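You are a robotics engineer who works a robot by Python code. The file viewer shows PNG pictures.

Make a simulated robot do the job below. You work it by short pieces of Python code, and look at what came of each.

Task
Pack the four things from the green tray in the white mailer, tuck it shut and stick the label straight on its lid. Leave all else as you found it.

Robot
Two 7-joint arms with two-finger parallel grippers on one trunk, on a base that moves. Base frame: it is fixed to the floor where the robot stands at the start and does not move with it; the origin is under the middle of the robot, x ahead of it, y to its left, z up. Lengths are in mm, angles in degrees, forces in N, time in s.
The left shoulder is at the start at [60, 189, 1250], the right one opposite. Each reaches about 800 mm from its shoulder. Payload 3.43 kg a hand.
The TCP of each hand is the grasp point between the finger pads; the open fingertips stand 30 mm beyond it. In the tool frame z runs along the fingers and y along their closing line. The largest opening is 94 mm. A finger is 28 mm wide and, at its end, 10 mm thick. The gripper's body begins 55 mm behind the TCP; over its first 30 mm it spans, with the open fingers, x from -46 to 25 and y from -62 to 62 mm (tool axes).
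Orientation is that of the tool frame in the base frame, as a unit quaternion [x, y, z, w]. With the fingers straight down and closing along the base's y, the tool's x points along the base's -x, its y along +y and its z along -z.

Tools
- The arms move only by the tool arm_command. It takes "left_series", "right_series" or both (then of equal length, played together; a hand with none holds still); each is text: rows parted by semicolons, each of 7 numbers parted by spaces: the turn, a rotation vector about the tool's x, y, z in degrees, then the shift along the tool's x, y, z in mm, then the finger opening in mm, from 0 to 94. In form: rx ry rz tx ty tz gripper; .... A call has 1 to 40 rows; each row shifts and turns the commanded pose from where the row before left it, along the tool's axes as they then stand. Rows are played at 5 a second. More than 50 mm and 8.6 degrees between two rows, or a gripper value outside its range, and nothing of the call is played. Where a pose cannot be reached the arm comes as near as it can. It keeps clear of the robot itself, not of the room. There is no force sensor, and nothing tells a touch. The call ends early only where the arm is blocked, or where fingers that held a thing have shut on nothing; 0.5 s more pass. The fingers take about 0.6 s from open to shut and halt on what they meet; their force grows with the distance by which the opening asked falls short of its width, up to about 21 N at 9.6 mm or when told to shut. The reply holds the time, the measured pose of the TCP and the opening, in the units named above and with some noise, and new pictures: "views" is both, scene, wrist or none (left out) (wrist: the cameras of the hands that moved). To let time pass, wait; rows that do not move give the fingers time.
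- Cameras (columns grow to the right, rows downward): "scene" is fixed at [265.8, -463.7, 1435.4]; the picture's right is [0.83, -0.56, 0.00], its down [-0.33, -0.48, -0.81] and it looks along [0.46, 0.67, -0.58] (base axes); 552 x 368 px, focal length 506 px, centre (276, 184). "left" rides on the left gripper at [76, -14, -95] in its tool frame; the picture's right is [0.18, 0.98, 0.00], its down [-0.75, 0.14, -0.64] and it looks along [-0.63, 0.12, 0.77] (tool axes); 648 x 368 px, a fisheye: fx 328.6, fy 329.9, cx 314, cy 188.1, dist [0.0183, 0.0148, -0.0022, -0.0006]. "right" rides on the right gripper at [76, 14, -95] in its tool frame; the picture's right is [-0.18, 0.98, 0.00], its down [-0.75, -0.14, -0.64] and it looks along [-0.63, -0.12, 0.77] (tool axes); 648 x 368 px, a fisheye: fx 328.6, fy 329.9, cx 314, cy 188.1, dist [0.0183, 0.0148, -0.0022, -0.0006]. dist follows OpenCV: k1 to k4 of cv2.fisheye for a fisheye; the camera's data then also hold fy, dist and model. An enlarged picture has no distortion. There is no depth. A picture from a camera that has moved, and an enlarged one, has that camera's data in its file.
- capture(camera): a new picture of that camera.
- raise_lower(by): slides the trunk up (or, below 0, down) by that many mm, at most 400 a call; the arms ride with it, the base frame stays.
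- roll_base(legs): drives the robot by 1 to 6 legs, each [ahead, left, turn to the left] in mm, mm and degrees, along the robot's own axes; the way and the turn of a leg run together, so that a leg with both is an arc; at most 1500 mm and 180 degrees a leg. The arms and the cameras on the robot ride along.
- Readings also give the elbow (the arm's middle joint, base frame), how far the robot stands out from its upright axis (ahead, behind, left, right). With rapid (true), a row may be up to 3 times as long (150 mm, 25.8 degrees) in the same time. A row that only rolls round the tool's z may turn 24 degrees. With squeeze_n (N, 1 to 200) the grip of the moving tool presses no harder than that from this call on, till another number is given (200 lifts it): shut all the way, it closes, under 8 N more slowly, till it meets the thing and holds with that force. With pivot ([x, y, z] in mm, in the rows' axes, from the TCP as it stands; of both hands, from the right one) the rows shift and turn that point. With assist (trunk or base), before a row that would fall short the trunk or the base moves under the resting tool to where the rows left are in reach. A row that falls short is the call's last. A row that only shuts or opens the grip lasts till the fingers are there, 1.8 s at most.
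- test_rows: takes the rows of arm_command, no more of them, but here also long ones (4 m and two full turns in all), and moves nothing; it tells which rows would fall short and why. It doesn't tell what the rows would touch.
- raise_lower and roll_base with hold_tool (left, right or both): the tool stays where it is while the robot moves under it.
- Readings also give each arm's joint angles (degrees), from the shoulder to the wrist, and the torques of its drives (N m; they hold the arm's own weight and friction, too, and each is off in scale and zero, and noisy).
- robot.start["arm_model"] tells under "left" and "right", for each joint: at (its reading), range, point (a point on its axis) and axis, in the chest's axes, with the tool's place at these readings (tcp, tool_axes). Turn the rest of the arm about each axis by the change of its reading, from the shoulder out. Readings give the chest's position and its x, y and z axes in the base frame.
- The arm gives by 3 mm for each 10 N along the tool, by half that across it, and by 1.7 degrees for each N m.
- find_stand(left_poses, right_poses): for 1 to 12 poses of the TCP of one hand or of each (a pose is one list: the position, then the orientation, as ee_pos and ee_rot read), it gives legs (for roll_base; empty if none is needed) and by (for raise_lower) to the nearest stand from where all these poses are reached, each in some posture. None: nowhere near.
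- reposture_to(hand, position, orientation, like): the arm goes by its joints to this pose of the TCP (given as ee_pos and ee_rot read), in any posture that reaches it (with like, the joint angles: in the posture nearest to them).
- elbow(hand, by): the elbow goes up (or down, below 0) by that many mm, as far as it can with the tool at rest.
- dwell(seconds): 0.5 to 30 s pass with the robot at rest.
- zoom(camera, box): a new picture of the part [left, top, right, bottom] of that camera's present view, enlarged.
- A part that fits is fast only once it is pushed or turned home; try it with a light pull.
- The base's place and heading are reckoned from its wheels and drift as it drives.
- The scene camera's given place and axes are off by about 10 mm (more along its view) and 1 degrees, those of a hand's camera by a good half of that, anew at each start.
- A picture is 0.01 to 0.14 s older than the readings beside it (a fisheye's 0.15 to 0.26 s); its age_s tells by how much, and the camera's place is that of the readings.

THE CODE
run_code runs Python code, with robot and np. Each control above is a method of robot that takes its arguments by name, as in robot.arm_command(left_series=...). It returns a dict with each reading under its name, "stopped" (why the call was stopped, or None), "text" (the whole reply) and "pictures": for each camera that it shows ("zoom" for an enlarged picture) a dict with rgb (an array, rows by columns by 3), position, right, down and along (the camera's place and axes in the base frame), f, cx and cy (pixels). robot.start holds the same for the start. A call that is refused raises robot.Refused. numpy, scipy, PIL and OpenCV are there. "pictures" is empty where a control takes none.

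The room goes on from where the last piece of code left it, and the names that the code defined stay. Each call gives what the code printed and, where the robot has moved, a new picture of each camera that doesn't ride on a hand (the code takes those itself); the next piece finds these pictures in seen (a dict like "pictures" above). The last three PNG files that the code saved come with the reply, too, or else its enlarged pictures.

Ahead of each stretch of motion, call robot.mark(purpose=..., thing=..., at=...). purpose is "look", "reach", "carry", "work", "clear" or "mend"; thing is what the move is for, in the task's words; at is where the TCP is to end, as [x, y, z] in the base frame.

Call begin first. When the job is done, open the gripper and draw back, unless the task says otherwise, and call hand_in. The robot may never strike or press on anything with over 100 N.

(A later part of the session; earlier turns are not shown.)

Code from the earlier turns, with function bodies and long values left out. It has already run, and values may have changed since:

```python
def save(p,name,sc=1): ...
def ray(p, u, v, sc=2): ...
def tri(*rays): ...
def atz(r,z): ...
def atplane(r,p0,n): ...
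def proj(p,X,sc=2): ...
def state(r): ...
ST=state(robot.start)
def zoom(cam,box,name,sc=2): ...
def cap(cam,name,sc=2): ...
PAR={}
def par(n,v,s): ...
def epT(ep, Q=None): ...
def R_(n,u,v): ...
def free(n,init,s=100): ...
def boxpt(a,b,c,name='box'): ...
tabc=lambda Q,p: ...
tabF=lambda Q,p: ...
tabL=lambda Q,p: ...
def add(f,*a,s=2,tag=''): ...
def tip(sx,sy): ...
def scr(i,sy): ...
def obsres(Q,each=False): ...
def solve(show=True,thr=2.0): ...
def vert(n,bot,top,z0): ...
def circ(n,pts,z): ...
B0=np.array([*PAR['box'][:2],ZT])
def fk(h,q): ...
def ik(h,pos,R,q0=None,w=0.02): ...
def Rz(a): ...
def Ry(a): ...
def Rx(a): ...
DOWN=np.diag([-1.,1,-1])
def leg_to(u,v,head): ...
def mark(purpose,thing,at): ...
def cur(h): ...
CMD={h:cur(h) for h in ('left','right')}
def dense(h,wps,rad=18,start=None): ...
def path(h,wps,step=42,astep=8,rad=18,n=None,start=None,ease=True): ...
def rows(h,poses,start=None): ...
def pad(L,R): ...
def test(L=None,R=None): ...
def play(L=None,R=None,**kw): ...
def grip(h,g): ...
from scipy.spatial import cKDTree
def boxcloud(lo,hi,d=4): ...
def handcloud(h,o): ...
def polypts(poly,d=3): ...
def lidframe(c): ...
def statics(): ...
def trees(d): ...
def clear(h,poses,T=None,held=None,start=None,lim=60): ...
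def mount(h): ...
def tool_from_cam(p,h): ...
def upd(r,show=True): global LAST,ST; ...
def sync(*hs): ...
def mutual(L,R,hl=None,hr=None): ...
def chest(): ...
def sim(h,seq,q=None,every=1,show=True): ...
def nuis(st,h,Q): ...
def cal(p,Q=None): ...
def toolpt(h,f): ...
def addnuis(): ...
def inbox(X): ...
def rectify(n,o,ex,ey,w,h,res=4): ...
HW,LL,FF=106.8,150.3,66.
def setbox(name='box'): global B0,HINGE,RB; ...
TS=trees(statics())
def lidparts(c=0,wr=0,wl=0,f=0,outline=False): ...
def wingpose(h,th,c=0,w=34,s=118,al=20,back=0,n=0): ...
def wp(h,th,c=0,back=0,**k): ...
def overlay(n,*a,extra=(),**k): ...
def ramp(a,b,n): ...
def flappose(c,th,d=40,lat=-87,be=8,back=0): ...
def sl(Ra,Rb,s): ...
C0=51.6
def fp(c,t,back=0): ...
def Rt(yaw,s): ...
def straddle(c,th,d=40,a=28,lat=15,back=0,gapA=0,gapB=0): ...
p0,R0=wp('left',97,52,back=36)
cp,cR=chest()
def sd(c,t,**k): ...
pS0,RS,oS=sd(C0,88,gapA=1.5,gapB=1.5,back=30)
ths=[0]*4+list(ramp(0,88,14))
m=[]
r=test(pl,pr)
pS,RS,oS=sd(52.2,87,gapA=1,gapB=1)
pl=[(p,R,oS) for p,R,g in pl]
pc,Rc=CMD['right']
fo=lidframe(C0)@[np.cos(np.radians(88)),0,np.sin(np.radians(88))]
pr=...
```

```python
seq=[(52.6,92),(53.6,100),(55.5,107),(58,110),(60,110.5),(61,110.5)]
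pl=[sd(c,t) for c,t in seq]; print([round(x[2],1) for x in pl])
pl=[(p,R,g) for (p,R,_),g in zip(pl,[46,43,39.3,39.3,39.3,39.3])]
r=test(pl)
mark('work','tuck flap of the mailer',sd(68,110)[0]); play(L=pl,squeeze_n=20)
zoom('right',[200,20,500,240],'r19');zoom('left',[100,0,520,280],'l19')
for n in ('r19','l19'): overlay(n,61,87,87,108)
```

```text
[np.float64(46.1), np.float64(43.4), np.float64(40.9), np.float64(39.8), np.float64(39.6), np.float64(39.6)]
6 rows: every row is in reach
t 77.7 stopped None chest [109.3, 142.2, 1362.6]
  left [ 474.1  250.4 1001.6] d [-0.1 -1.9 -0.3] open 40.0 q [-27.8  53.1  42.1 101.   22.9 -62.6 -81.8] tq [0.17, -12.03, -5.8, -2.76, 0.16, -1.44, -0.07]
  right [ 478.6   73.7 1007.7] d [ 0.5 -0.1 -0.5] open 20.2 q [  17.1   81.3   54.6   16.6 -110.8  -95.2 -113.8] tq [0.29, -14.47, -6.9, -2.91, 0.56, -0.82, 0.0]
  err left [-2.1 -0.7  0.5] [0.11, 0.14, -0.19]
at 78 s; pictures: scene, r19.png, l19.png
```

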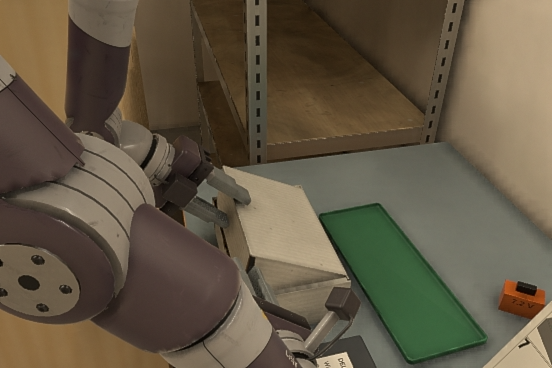

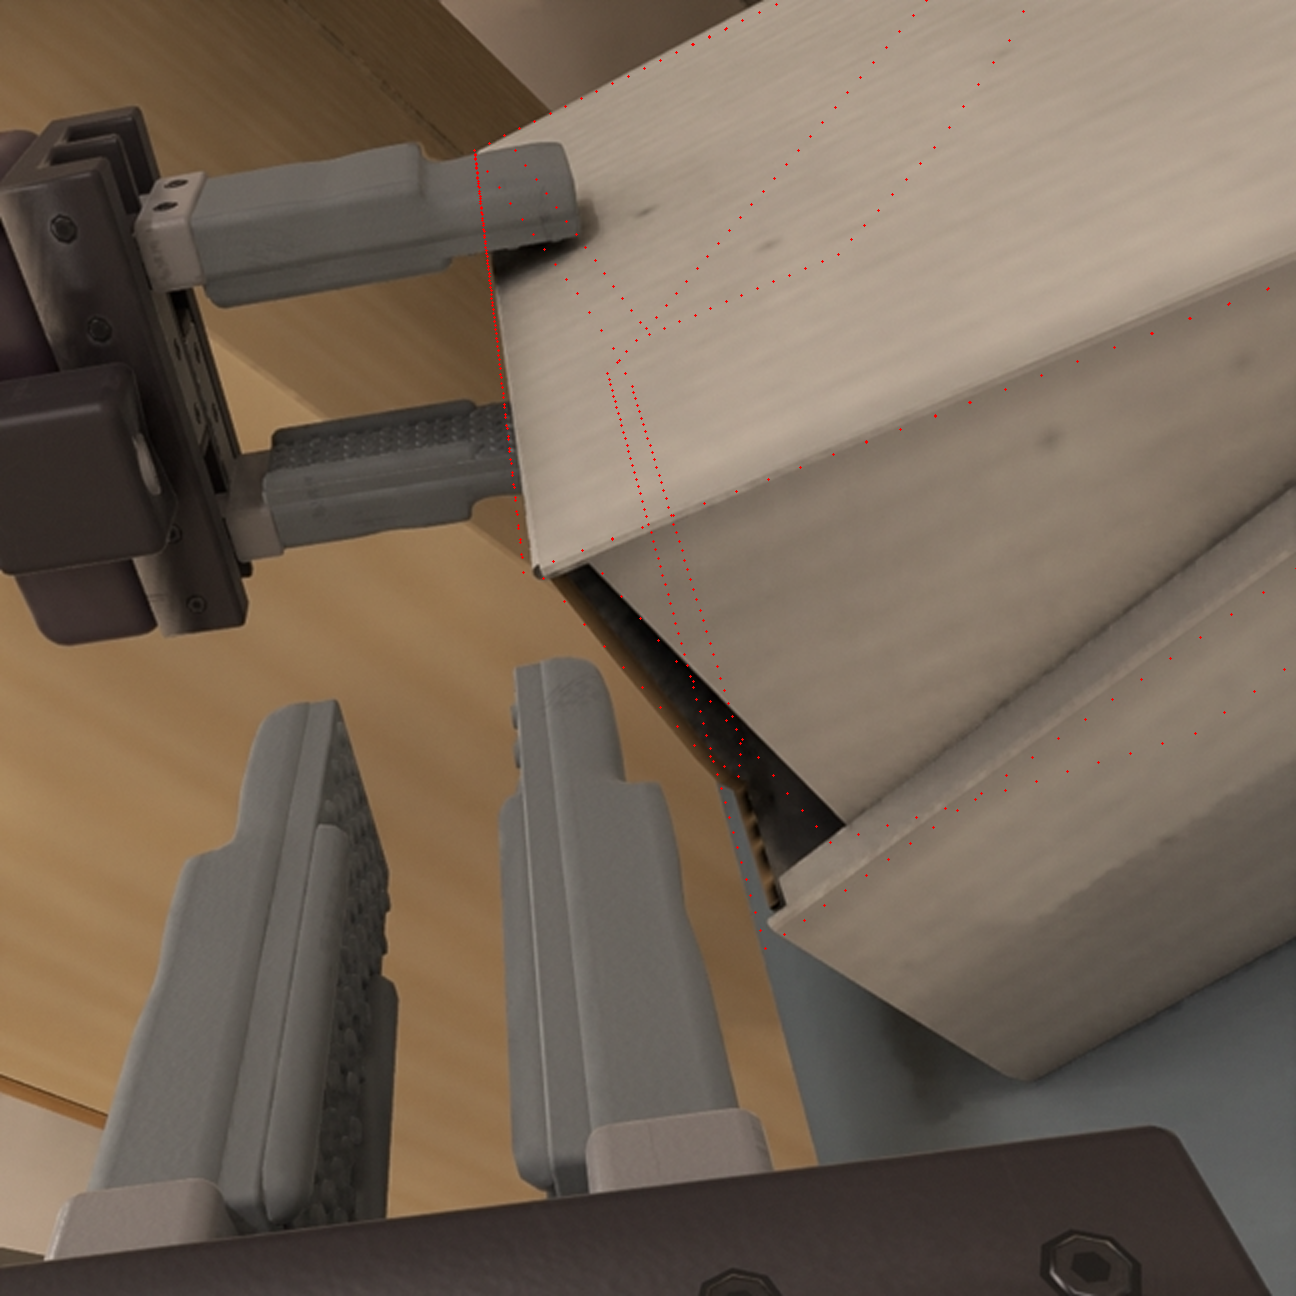

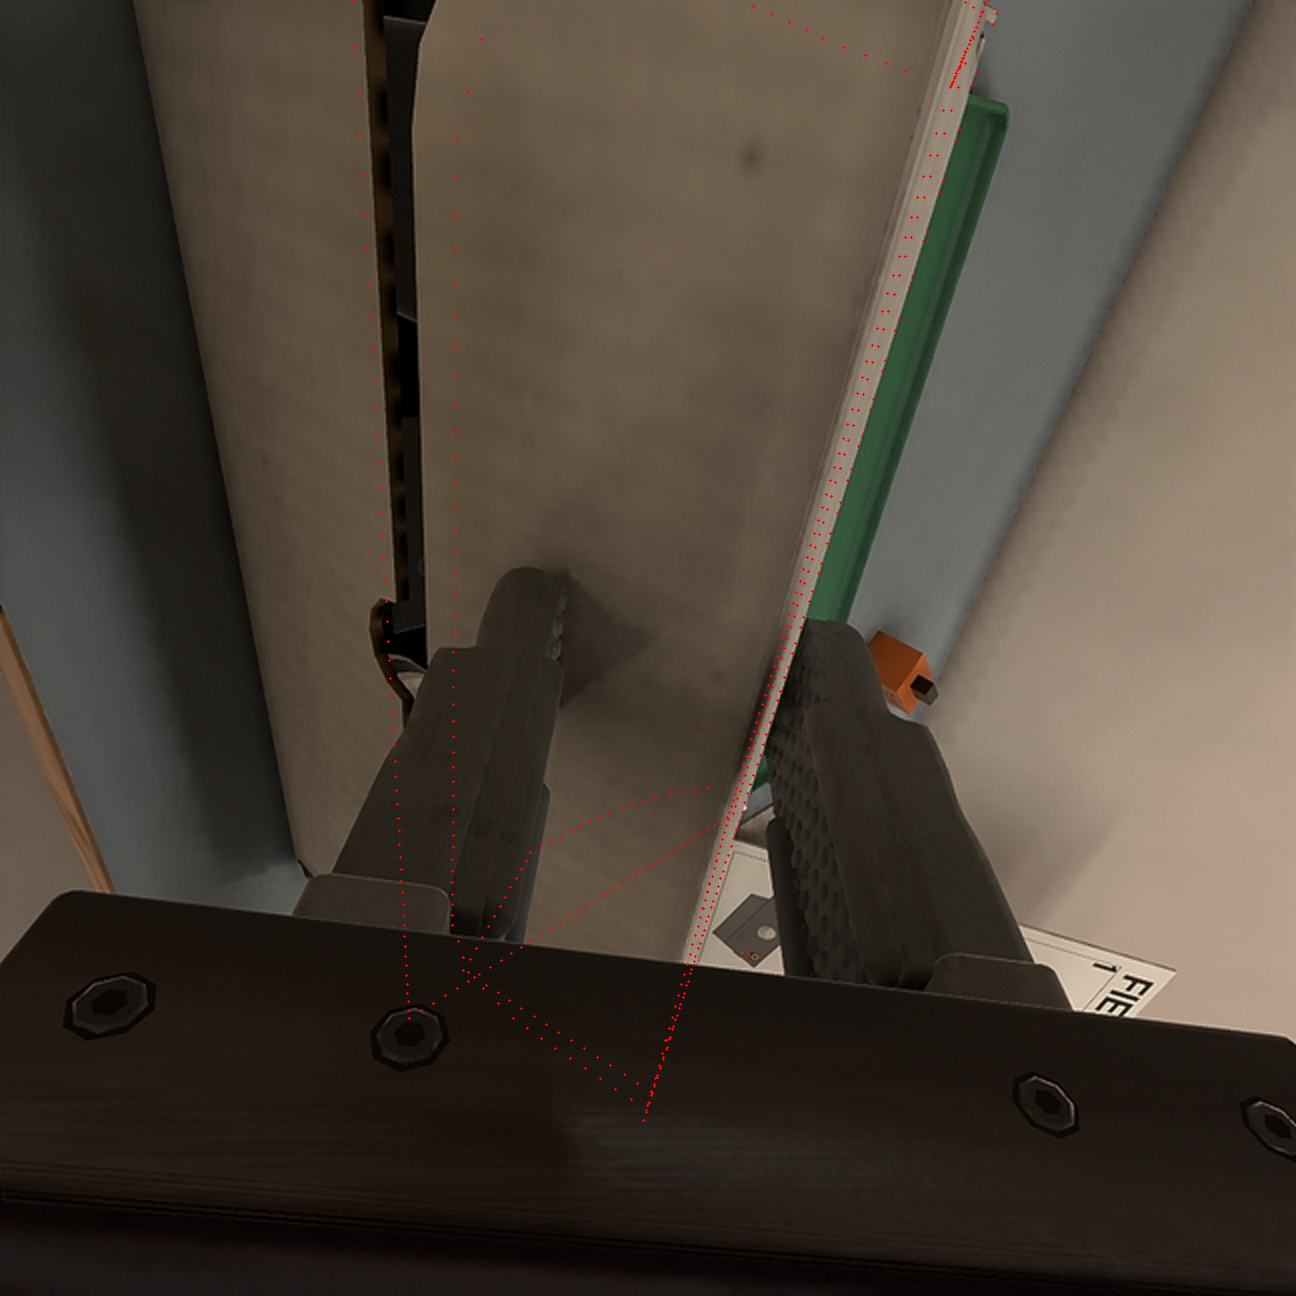

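```python
def line2d(n,pts):
    # plane through camera and an edge parallel to the box's width -> 2D line in box (u,z)
    out=[]
    for q in pts:
        o,d=R_(n,*q); out.append((inbox(o)[[0,2]],(RB.T@d)[[0,2]]))
    return out
def at2(l,z): o,d=l; return o+d*(z-o[1])/d[1]
print('wall inner',[at2(l,72) for l in line2d('l19',[(385,50),(398,320),(408,590)])])
print('wall outer',[at2(l,72) for l in line2d('l19',[(364,20),(390,590)])],[at2(l,1) for l in line2d('l19',[(135,0),(297,860)])])
print('wall r',[at2(l,72) for l in line2d('r19',[(778,880),(765,885),(752,800)])])
for z in (76,78,80,82): print('edge',z,[at2(l,z) for l in line2d('l19',[(413,140),(420,400),(427,640)])],[at2(l,z) for l in line2d('r19',[(735,790)])])
for q in [(538,572),(552,582),(640,692),(692,752),(718,778),(735,790)]: print(q,inbox(atplane(R_('r19',*q),B0+RB@[0,-105 if q[0]==538 else -101,0],RB[:,1])))
print('FR',inbox(atz(R_('r19',768,922),B0[2]+74)),inbox(atz(R_('r19',1025,1080),B0[2]+1)))
X=lidparts(61,87,87,108,outline=True)['flap']; print([inbox(x) for x in X[:4]])
```

```text
wall inner [array([ 5.3, 72. ]), array([ 5.8, 72. ]), array([ 5.9, 72. ])]
wall outer [array([ 2.6, 72. ]), array([ 2.1, 72. ])] [array([3.8, 1. ]), array([5.7, 1. ])]
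wall r [array([ 4.8, 72. ]), array([ 2.1, 72. ]), array([ 4.4, 72. ])]
edge 76 [array([ 6.5, 76. ]), array([ 6.7, 76. ]), array([ 7.1, 76. ])] [array([ 3.9, 76. ])]
edge 78 [array([ 5.2, 78. ]), array([ 5.4, 78. ]), array([ 5.8, 78. ])] [array([ 5.1, 78. ])]
edge 80 [array([ 3.8, 80. ]), array([ 4., 80.]), array([ 4.4, 80. ])] [array([ 6.3, 80. ])]
edge 82 [array([ 2.5, 82. ]), array([ 2.7, 82. ]), array([ 3.1, 82. ])] [array([ 7.5, 82. ])]
(538, 572) [  23.4 -105.   143. ]
(552, 582) [  21.9 -101.   138.6]
(640, 692) [  16.1 -101.   115.5]
(692, 752) [  12.9 -101.   100.7]
(718, 778) [  11.7 -101.    93.3]
(735, 790) [  11.7 -101.    89.2]
FR [   1.9 -114.9   74. ] [   3.4 -116.4    1. ]
[array([  22.8, -102. ,  145.2]), array([  14.4, -102. ,  102. ]), array([ 11.4, -95. ,  86.3]), array([ 10.3, -80. ,  80.4])]
at 78 s; pictures: none, as the robot has not moved
```

```python
B0=B0+RB@[2.2,2.0,0]; HINGE=B0+RB@[154.3,0,72.3]
TS['walls']=cKDTree(statics()['walls'])
CMD['left']=(CMD['left'][0]+[-1.0,0,0.5],CMD['left'][1])
pl=[(*sd(c,t)[:2],39.3) for c,t in [(61,111.5),(61.5,112),(63,112),(65,112),(66.8,112),(67.5,112)]]
clear('left',pl,TS)
play(L=pl)
zoom('right',[200,20,500,240],'r20');zoom('left',[100,0,520,280],'l20')
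for n in ('r20','l20'): overlay(n,68,87,87,110)
```

```text
left 6 clear {'walls': (8.6, 5)}
t 79.3 stopped None chest [109.6, 142.4, 1362.6]
  left [471.3 253.  983.9] d [ 0.1 -1.4  1.2] open 39.6 q [-29.6  60.3  45.1  94.7  25.  -73.5 -80. ] tq [-0.19, -11.58, -4.87, -2.17, 0.45, -1.26, -0.08]
  right [ 478.8   73.9 1007.7] d [ 0.5 -0.2 -0.6] open 20.2 q [  17.1   81.3   54.6   16.6 -110.9  -95.2 -113.8] tq [0.28, -14.17, -6.99, -2.94, 0.56, -0.8, 0.0]
  err left [-0.4 -0.1  0.4] [0.16, 0.27, -0.29]
at 79 s; pictures: scene, r20.png, l20.png
```

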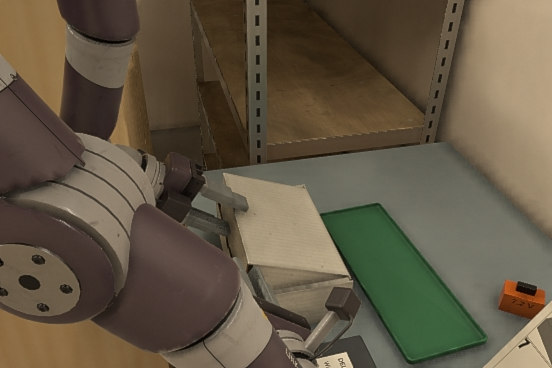

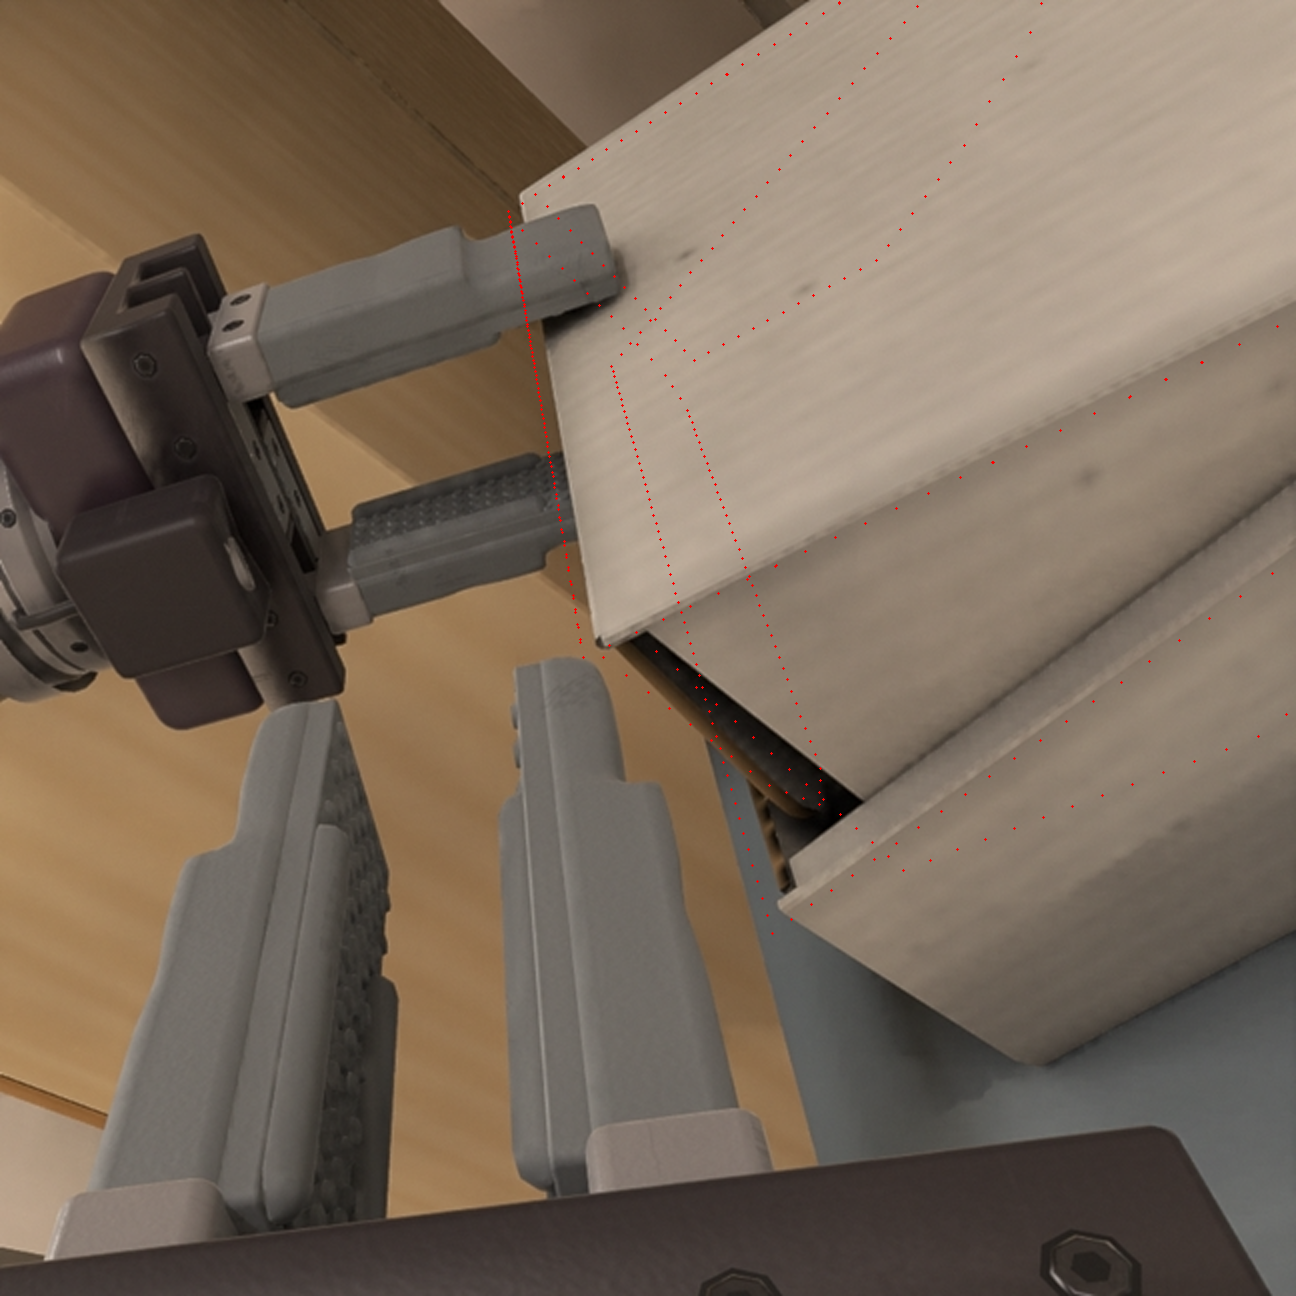

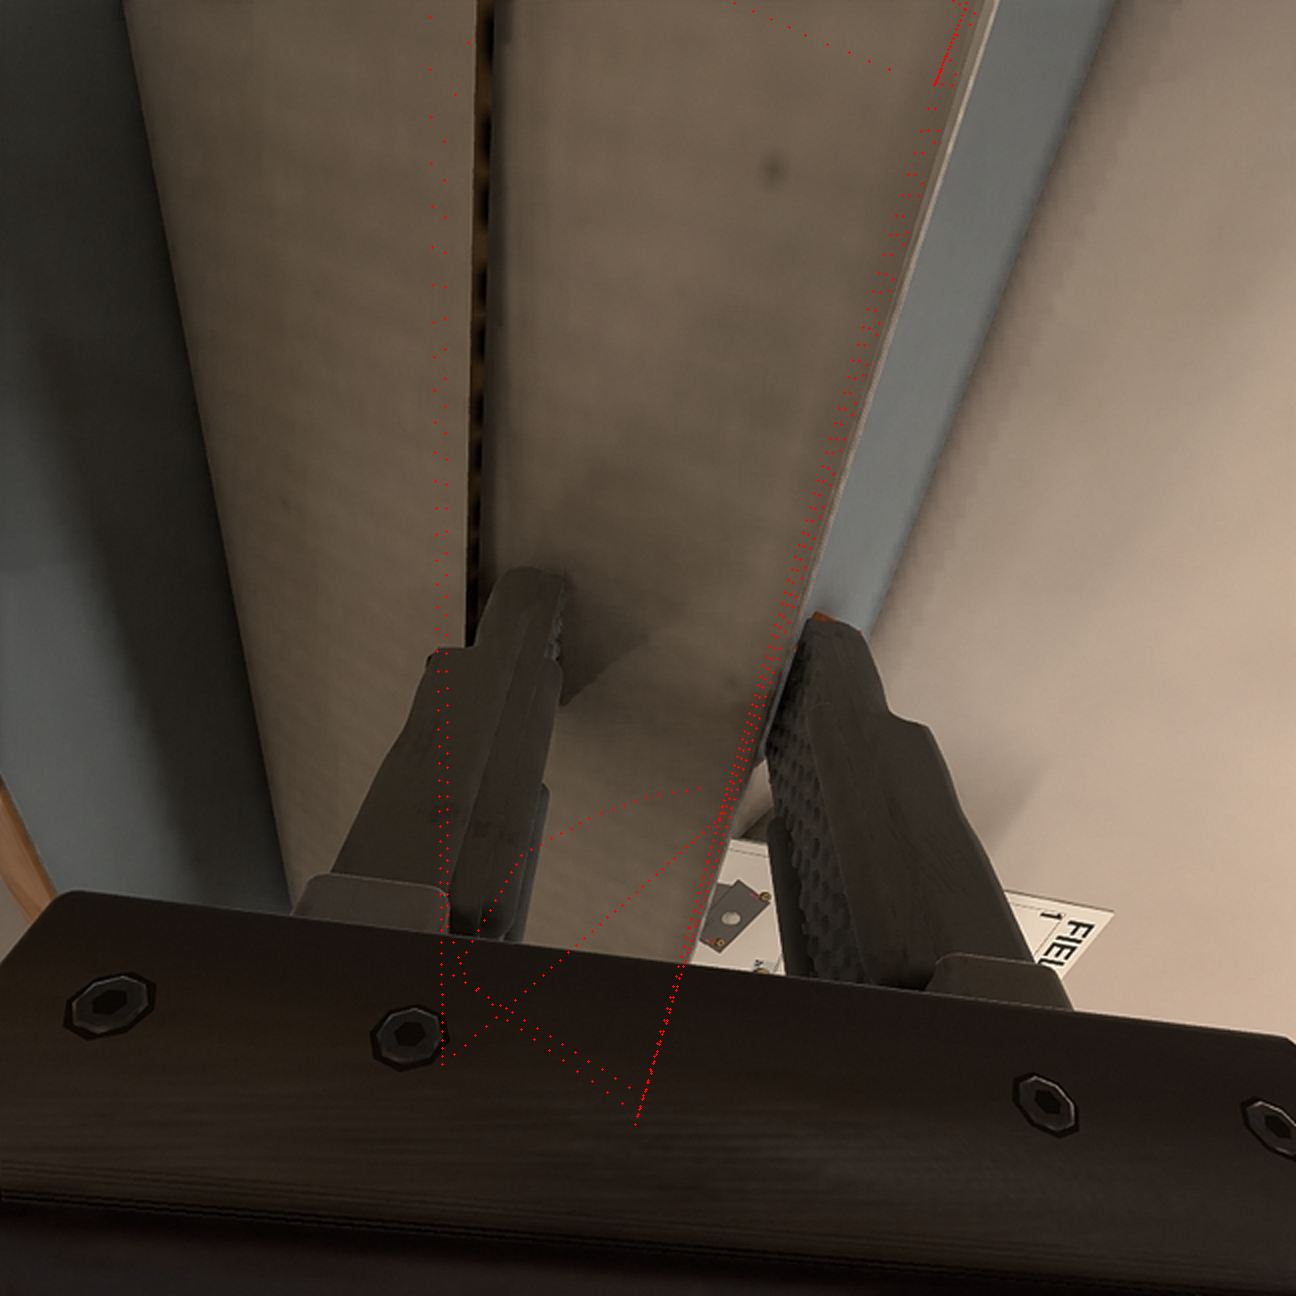

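```python
print('wall outer',[at2(l,72) for l in line2d('l20',[(476,20),(466,630)])],[at2(l,1) for l in line2d('l20',[(124,0),(290,900)])])
B0=B0+RB@[2.0,0.3,0]; HINGE=B0+RB@[154.3,0,72.3]; TS['walls']=cKDTree(statics()['walls'])
p,R=CMD['left']; Atip=p+R@[0,39.8/2,30]; print(inbox(Atip),np.degrees(np.arcsin(-R[2,2])))
rel=RB.T@(Atip-HINGE); sA=np.hypot(rel[0],rel[2]); cA=np.degrees(np.arctan2(-rel[0],rel[2])+1.2/sA); print(sA,cA)
def pressA(c,pitch,o,s=None,lat=15):
    A=HINGE+lidframe(c)@[1.2,lat,s or sA]; t=np.radians(pitch)
    z=RB@[np.cos(t),0,-np.sin(t)]; x=RB[:,1]; y=np.cross(z,x)
    return A-30*z-(o/2+.25)*y,np.stack([x,y,z],1),o
pl=[pressA(*a) for a in [(67.8,39,39.3),(68.3,46,39.3),(69.5,52,43),(72,55,47),(76,55,47),(80,55,47),(84,55,47),(87,55,47),(89,55,47),(90,55,47)]]
for x in pl: print(inbox(x[0]+x[1]@[0,-x[2]/2,30]),inbox(x[0]+x[1]@[0,-x[2]/2-10,30]))
r=test(pl)
if 'every row is in reach' in r['text']:
    mark('work','mailer lid',pl[-1][0]); play(L=pl)
    zoom('right',[200,20,540,240],'r21');zoom('left',[100,0,520,280],'l21');zoom('scene',[170,160,400,340],'s21')
    for n in ('r21','l21','s21'): overlay(n,90,87,87,90)
```

```text
wall outer [array([ 8.8, 72. ]), array([ 8.5, 72. ])] [array([6.7, 1. ]), array([5.4, 1. ])]
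[ 34.3  14.7 122.6] 34.35072890273398
130.12634977175128 67.78970382878572
[ 9.4 15.  91.8] [ 3.1 15.  84.1]
[ 5.4 15.  94.1] [-1.8 15.  87.1]
[-1.2 15.  92.4] [-9.1 15.  86.2]
[-7.8 15.  86.6] [-16.   15.   80.8]
[-10.4  15.   77.8] [-18.6  15.   72.1]
[-12.3  15.   69. ] [-20.5  15.   63.2]
[-13.7  15.   60. ] [-21.9  15.   54.3]
[-14.3  15.   53.2] [-22.5  15.   47.5]
[-14.5  15.   48.7] [-22.7  15.   42.9]
[-14.5  15.   46.4] [-22.7  15.   40.7]
10 rows: every row is in reach
t 81.6 stopped None chest [111.3, 142.3, 1363.0]
  left [462.1 253.2 944.1] d [ 0.3 -1.5  0.7] open 47.1 q [-25.3  60.   39.2  94.8  19.3 -48.4 -82.3] tq [-1.03, -12.34, -4.6, -1.35, 0.09, -0.5, -0.1]
  right [ 480.3   73.3 1006.7] d [ 1.3 -0.7 -0.2] open 20.2 q [  17.1   81.2   54.7   16.7 -110.9  -95.2 -113.9] tq [0.29, -14.45, -6.86, -2.89, 0.54, -0.82, -0.01]
  err left [ 1.2 -0.1 -0.7] [0.13, -0.27, -0.18]
at 82 s; pictures: scene, r21.png, l21.png, s21.png
```

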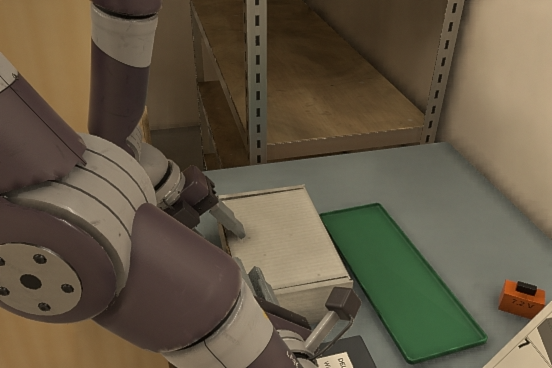

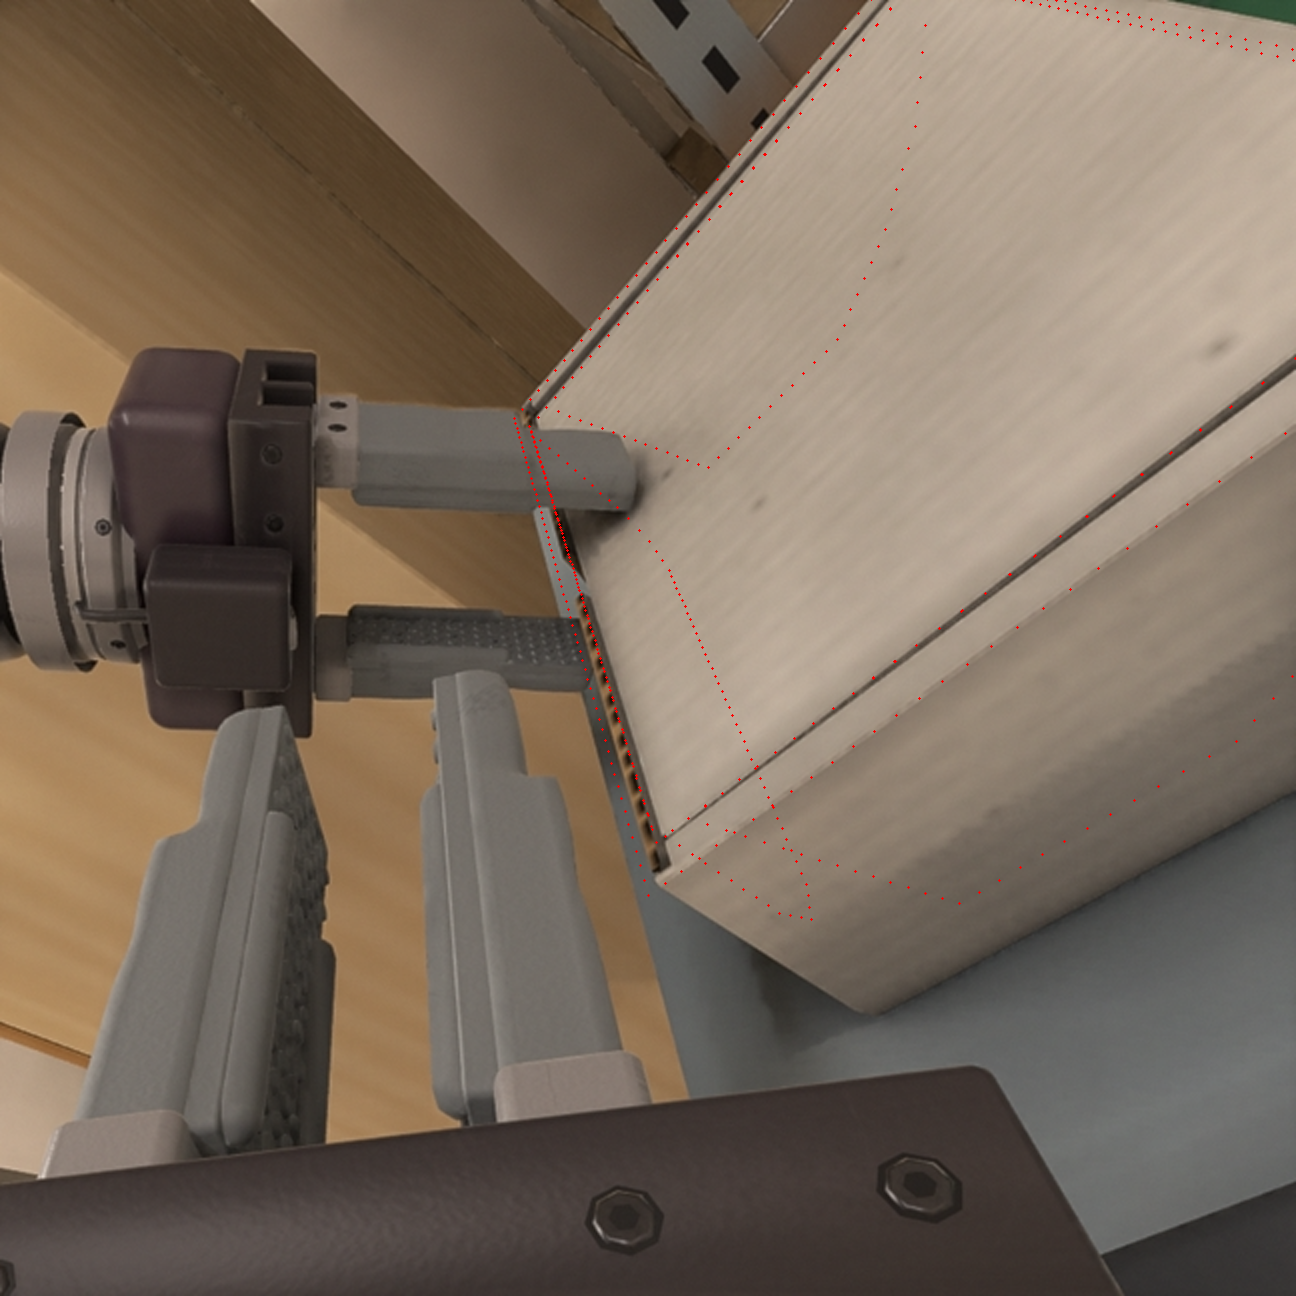

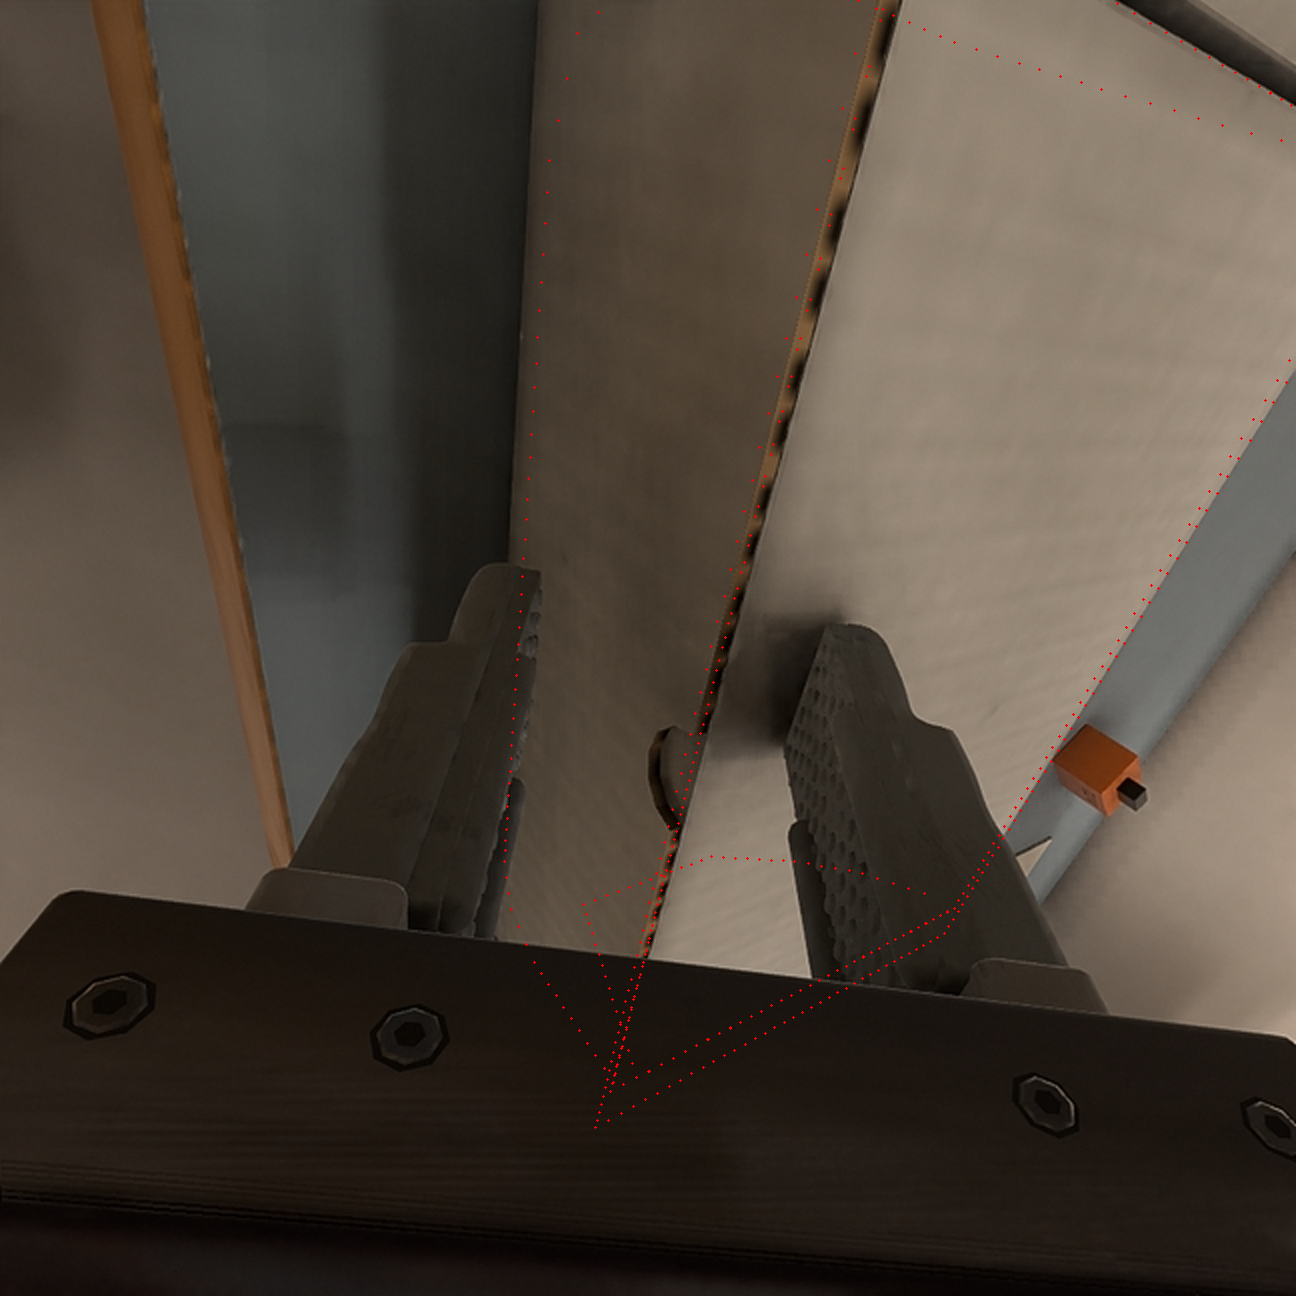

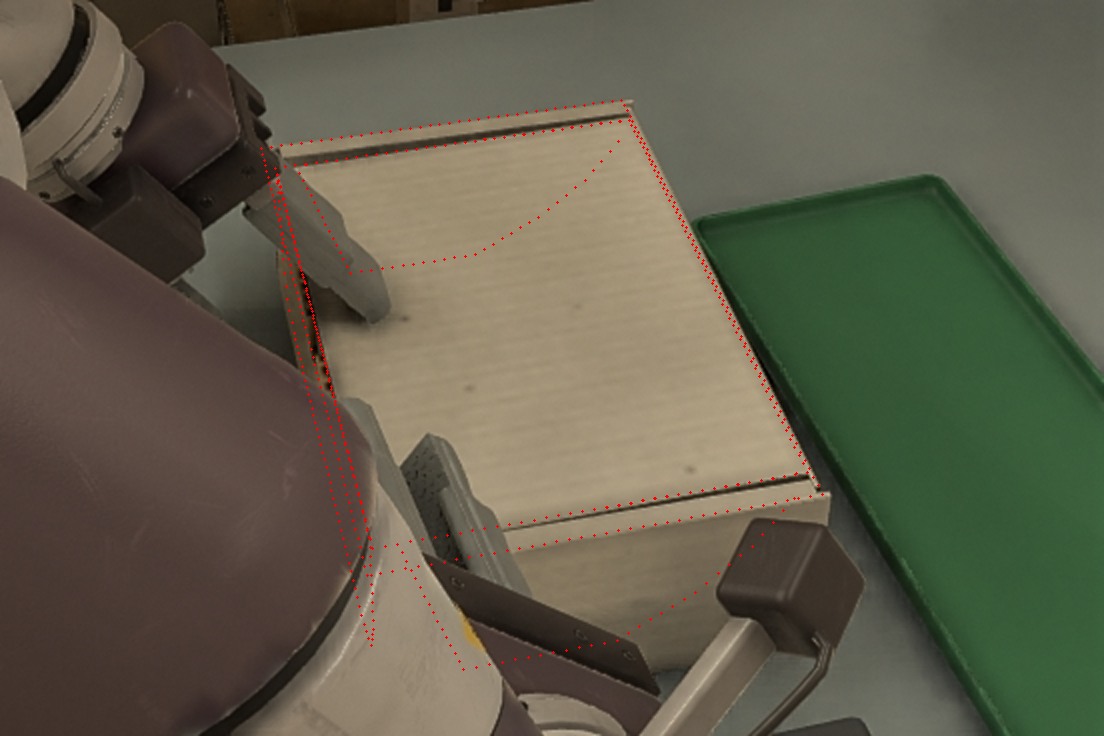

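```python
print('near L corner',tri(R_('r_lab',916,439),R_('l13',342,836)), atz(R_('r_lab',916,439),934.3),atz(R_('r_lab',406,386),934.3))
LY=2.0; lu=Rz(LY)[:,0]; lv=Rz(LY)[:,1]
nearL=atz(R_('r_lab',916,439),934.3); LN=nearL-38.1*lv; print(LN,(PAR['labBL']-nearL)@lu,(PAR['bar']-nearL)@lu)
def labR(yaw,pitch=0):
    t=np.radians(pitch); z=Rz(yaw)@[np.cos(t),0,-np.sin(t)]; x=Rz(yaw)@[0,-1.,0]; return np.stack([x,np.cross(z,x),z],1)
RLb=labR(LY); pLb=LN+(17-30)*lu
pc,Rc=CMD['right']
pr=path('right',[((440,30,1015),sl(Rc,RLb,.35),24),((402,-28,985),sl(Rc,RLb,.85),26),(pLb-48*lu+[0,0,4],RLb,26),(pLb-25*lu,RLb,26)],rad=11)
clear('right',pr,TS)
pc,Rc=CMD['left']; RD=RB@DOWN
def tiltR(az,pitch,roll):
    return Rz(az)@Ry(-(90-pitch))@Rz(roll)@DOWN
pl=path('left',[(pc+[-6,0,42],tiltR(-10,56,-75),47),((500,250,1030),tiltR(-19,62,-45),47),((550,246,1045),tiltR(-17,76,-15),46),((592,242,1045),RD,44)],rad=11)
TL=trees(lidparts(90,87,87,90)); clear('left',pl); mutual(pl,pr); test(pl,pr)
cp,cR=chest()
for h,x in (('left',pl),('right',pr)): sim(h,[(p,R,cp,cR,'%d'%i if i%2==0 else '') for i,(p,R,g) in enumerate(x)])
```

```text
near L corner (array([471.3,   8.2, 932.7]), array([0.6, 0.6])) [469.3   8.4 934.3] [471.3 -56.3 934.3]
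[470.6 -29.7 934.3] 115.06309219275258 25.494948171587417
right 16 clear {'walls': (49.3, 0), 'disp': (22.1, 1), 'table': (46.3, 15), 'rack': (57.2, 2), 'label': (13.6, 15)}
left 15 clear {'walls': (15.9, 0), 'table': (48.1, 0), 'lid': (7.5, 0), 'flap': (19.6, 0)}
mutual 107.9 0
16 rows: every row is in reach
   left 0 [-23.8  56.6  39.6  97.6  15.2 -47.7 -78.4] 0.0 elbow [ 371.7  247.1 1399.7]
   left 2 [-18.8  47.6  37.4 103.5   4.5 -40.  -63.3] 0.1 elbow [ 372.8  273.3 1450.4]
   left 4 [-15.8  44.8  31.7 102.5  -2.3 -26.3 -45.6] 0.1 elbow [ 373.   287.9 1480.1]
   left 6 [-15.6  46.2  26.1  97.9  -1.4 -11.7 -32.2] 0.1 elbow [ 375.3  288.4 1489. ]
   left 8 [-15.2  49.7  20.7  91.5   1.9   3.  -21.6] 0.1 elbow [ 381.4  288.9 1487.4]
   left 10 [-15.1  54.7  16.   83.4  -1.8  17.   -3.8] 0.1 elbow [ 389.8  287.3 1475.8]
   left 12 [-14.8  61.1  11.   74.2  -0.9  30.6   8.8] 0.1 elbow [ 399.9  286.5 1456.2]
   left 14 [-14.4  64.9   8.4  69.1   0.   37.5  14.4] 0.0 elbow [ 405.2  287.2 1443.6]
   right 0 [  18.2   81.3   55.7   17.2 -109.2  -95.3 -114.3] 0.0 elbow [ 341.7  -90.  1247.9]
   right 2 [  23.3   77.6   63.5   21.7 -102.1  -95.4 -116.4] 0.0 elbow [ 323.5 -105.3 1252.6]
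   right 4 [  28.7   74.7   70.6   26.5  -94.4  -96.4 -118.1] 0.0 elbow [ 303.  -118.7 1255.3]
   right 6 [  33.3   74.9   75.2   30.   -86.1  -98.1 -118.7] 0.0 elbow [ 283.7 -126.8 1250.3]
   right 8 [  36.5   76.6   78.4   32.9  -76.5 -100.5 -118.1] 0.0 elbow [ 267.4 -129.2 1242.2]
   right 10 [  37.5   78.1   81.1   36.   -64.8 -103.8 -116.1] 0.0 elbow [ 256.8 -125.4 1236. ]
   right 12 [  30.9   82.1   81.    37.7  -45.  -108.9 -109.6] 0.2 elbow [ 260.1 -103.4 1223.7]
   right 14 [  12.6   89.7   75.3   35.2  -15.1 -109.7  -95.3] 0.2 elbow [ 275.7  -52.3 1202.5]
at 82 s; pictures: scene
```

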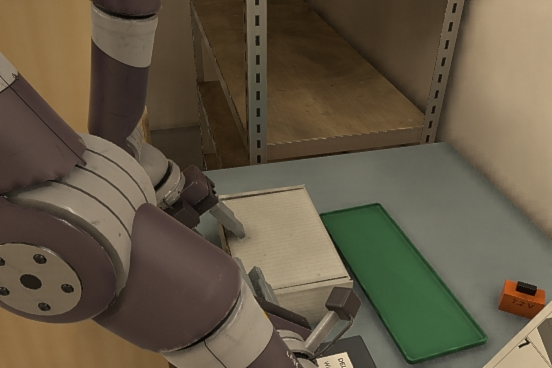

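```python
mark('reach','label',pLb); play(L=pl,R=pr)
zoom('right',[130,0,470,240],'r22');zoom('left',[30,0,620,230],'l22');zoom('scene',[170,160,400,368],'s22')
```

```text
t 85.3 stopped None chest [110.8, 142.2, 1358.6]
  left [ 592.5  240.8 1043.3] d [-1.2 -2.4 -1.7] open 43.8 q [-14.5  65.    6.3  71.3  -0.4  37.3  14.7] tq [-0.3, -17.47, -8.88, -4.9, 0.01, -0.2, -0.15]
  right [432.3 -29.1 934.7] d [ 0.6 -0.4  0.7] open 26.6 q [  10.5   86.9   82.1   26.7  -12.3 -105.5  -93.1] tq [0.37, -9.41, -0.24, -1.01, 0.01, -0.87, -0.03]
  err left [ 0.5 -1.2 -1.7] [0.14, 0.08, -0.12]
  err right [-0.4  1.9  0.4] [0.16, 0.03, 0.15]
at 85 s; pictures: scene, r22.png, l22.png, s22.png
```

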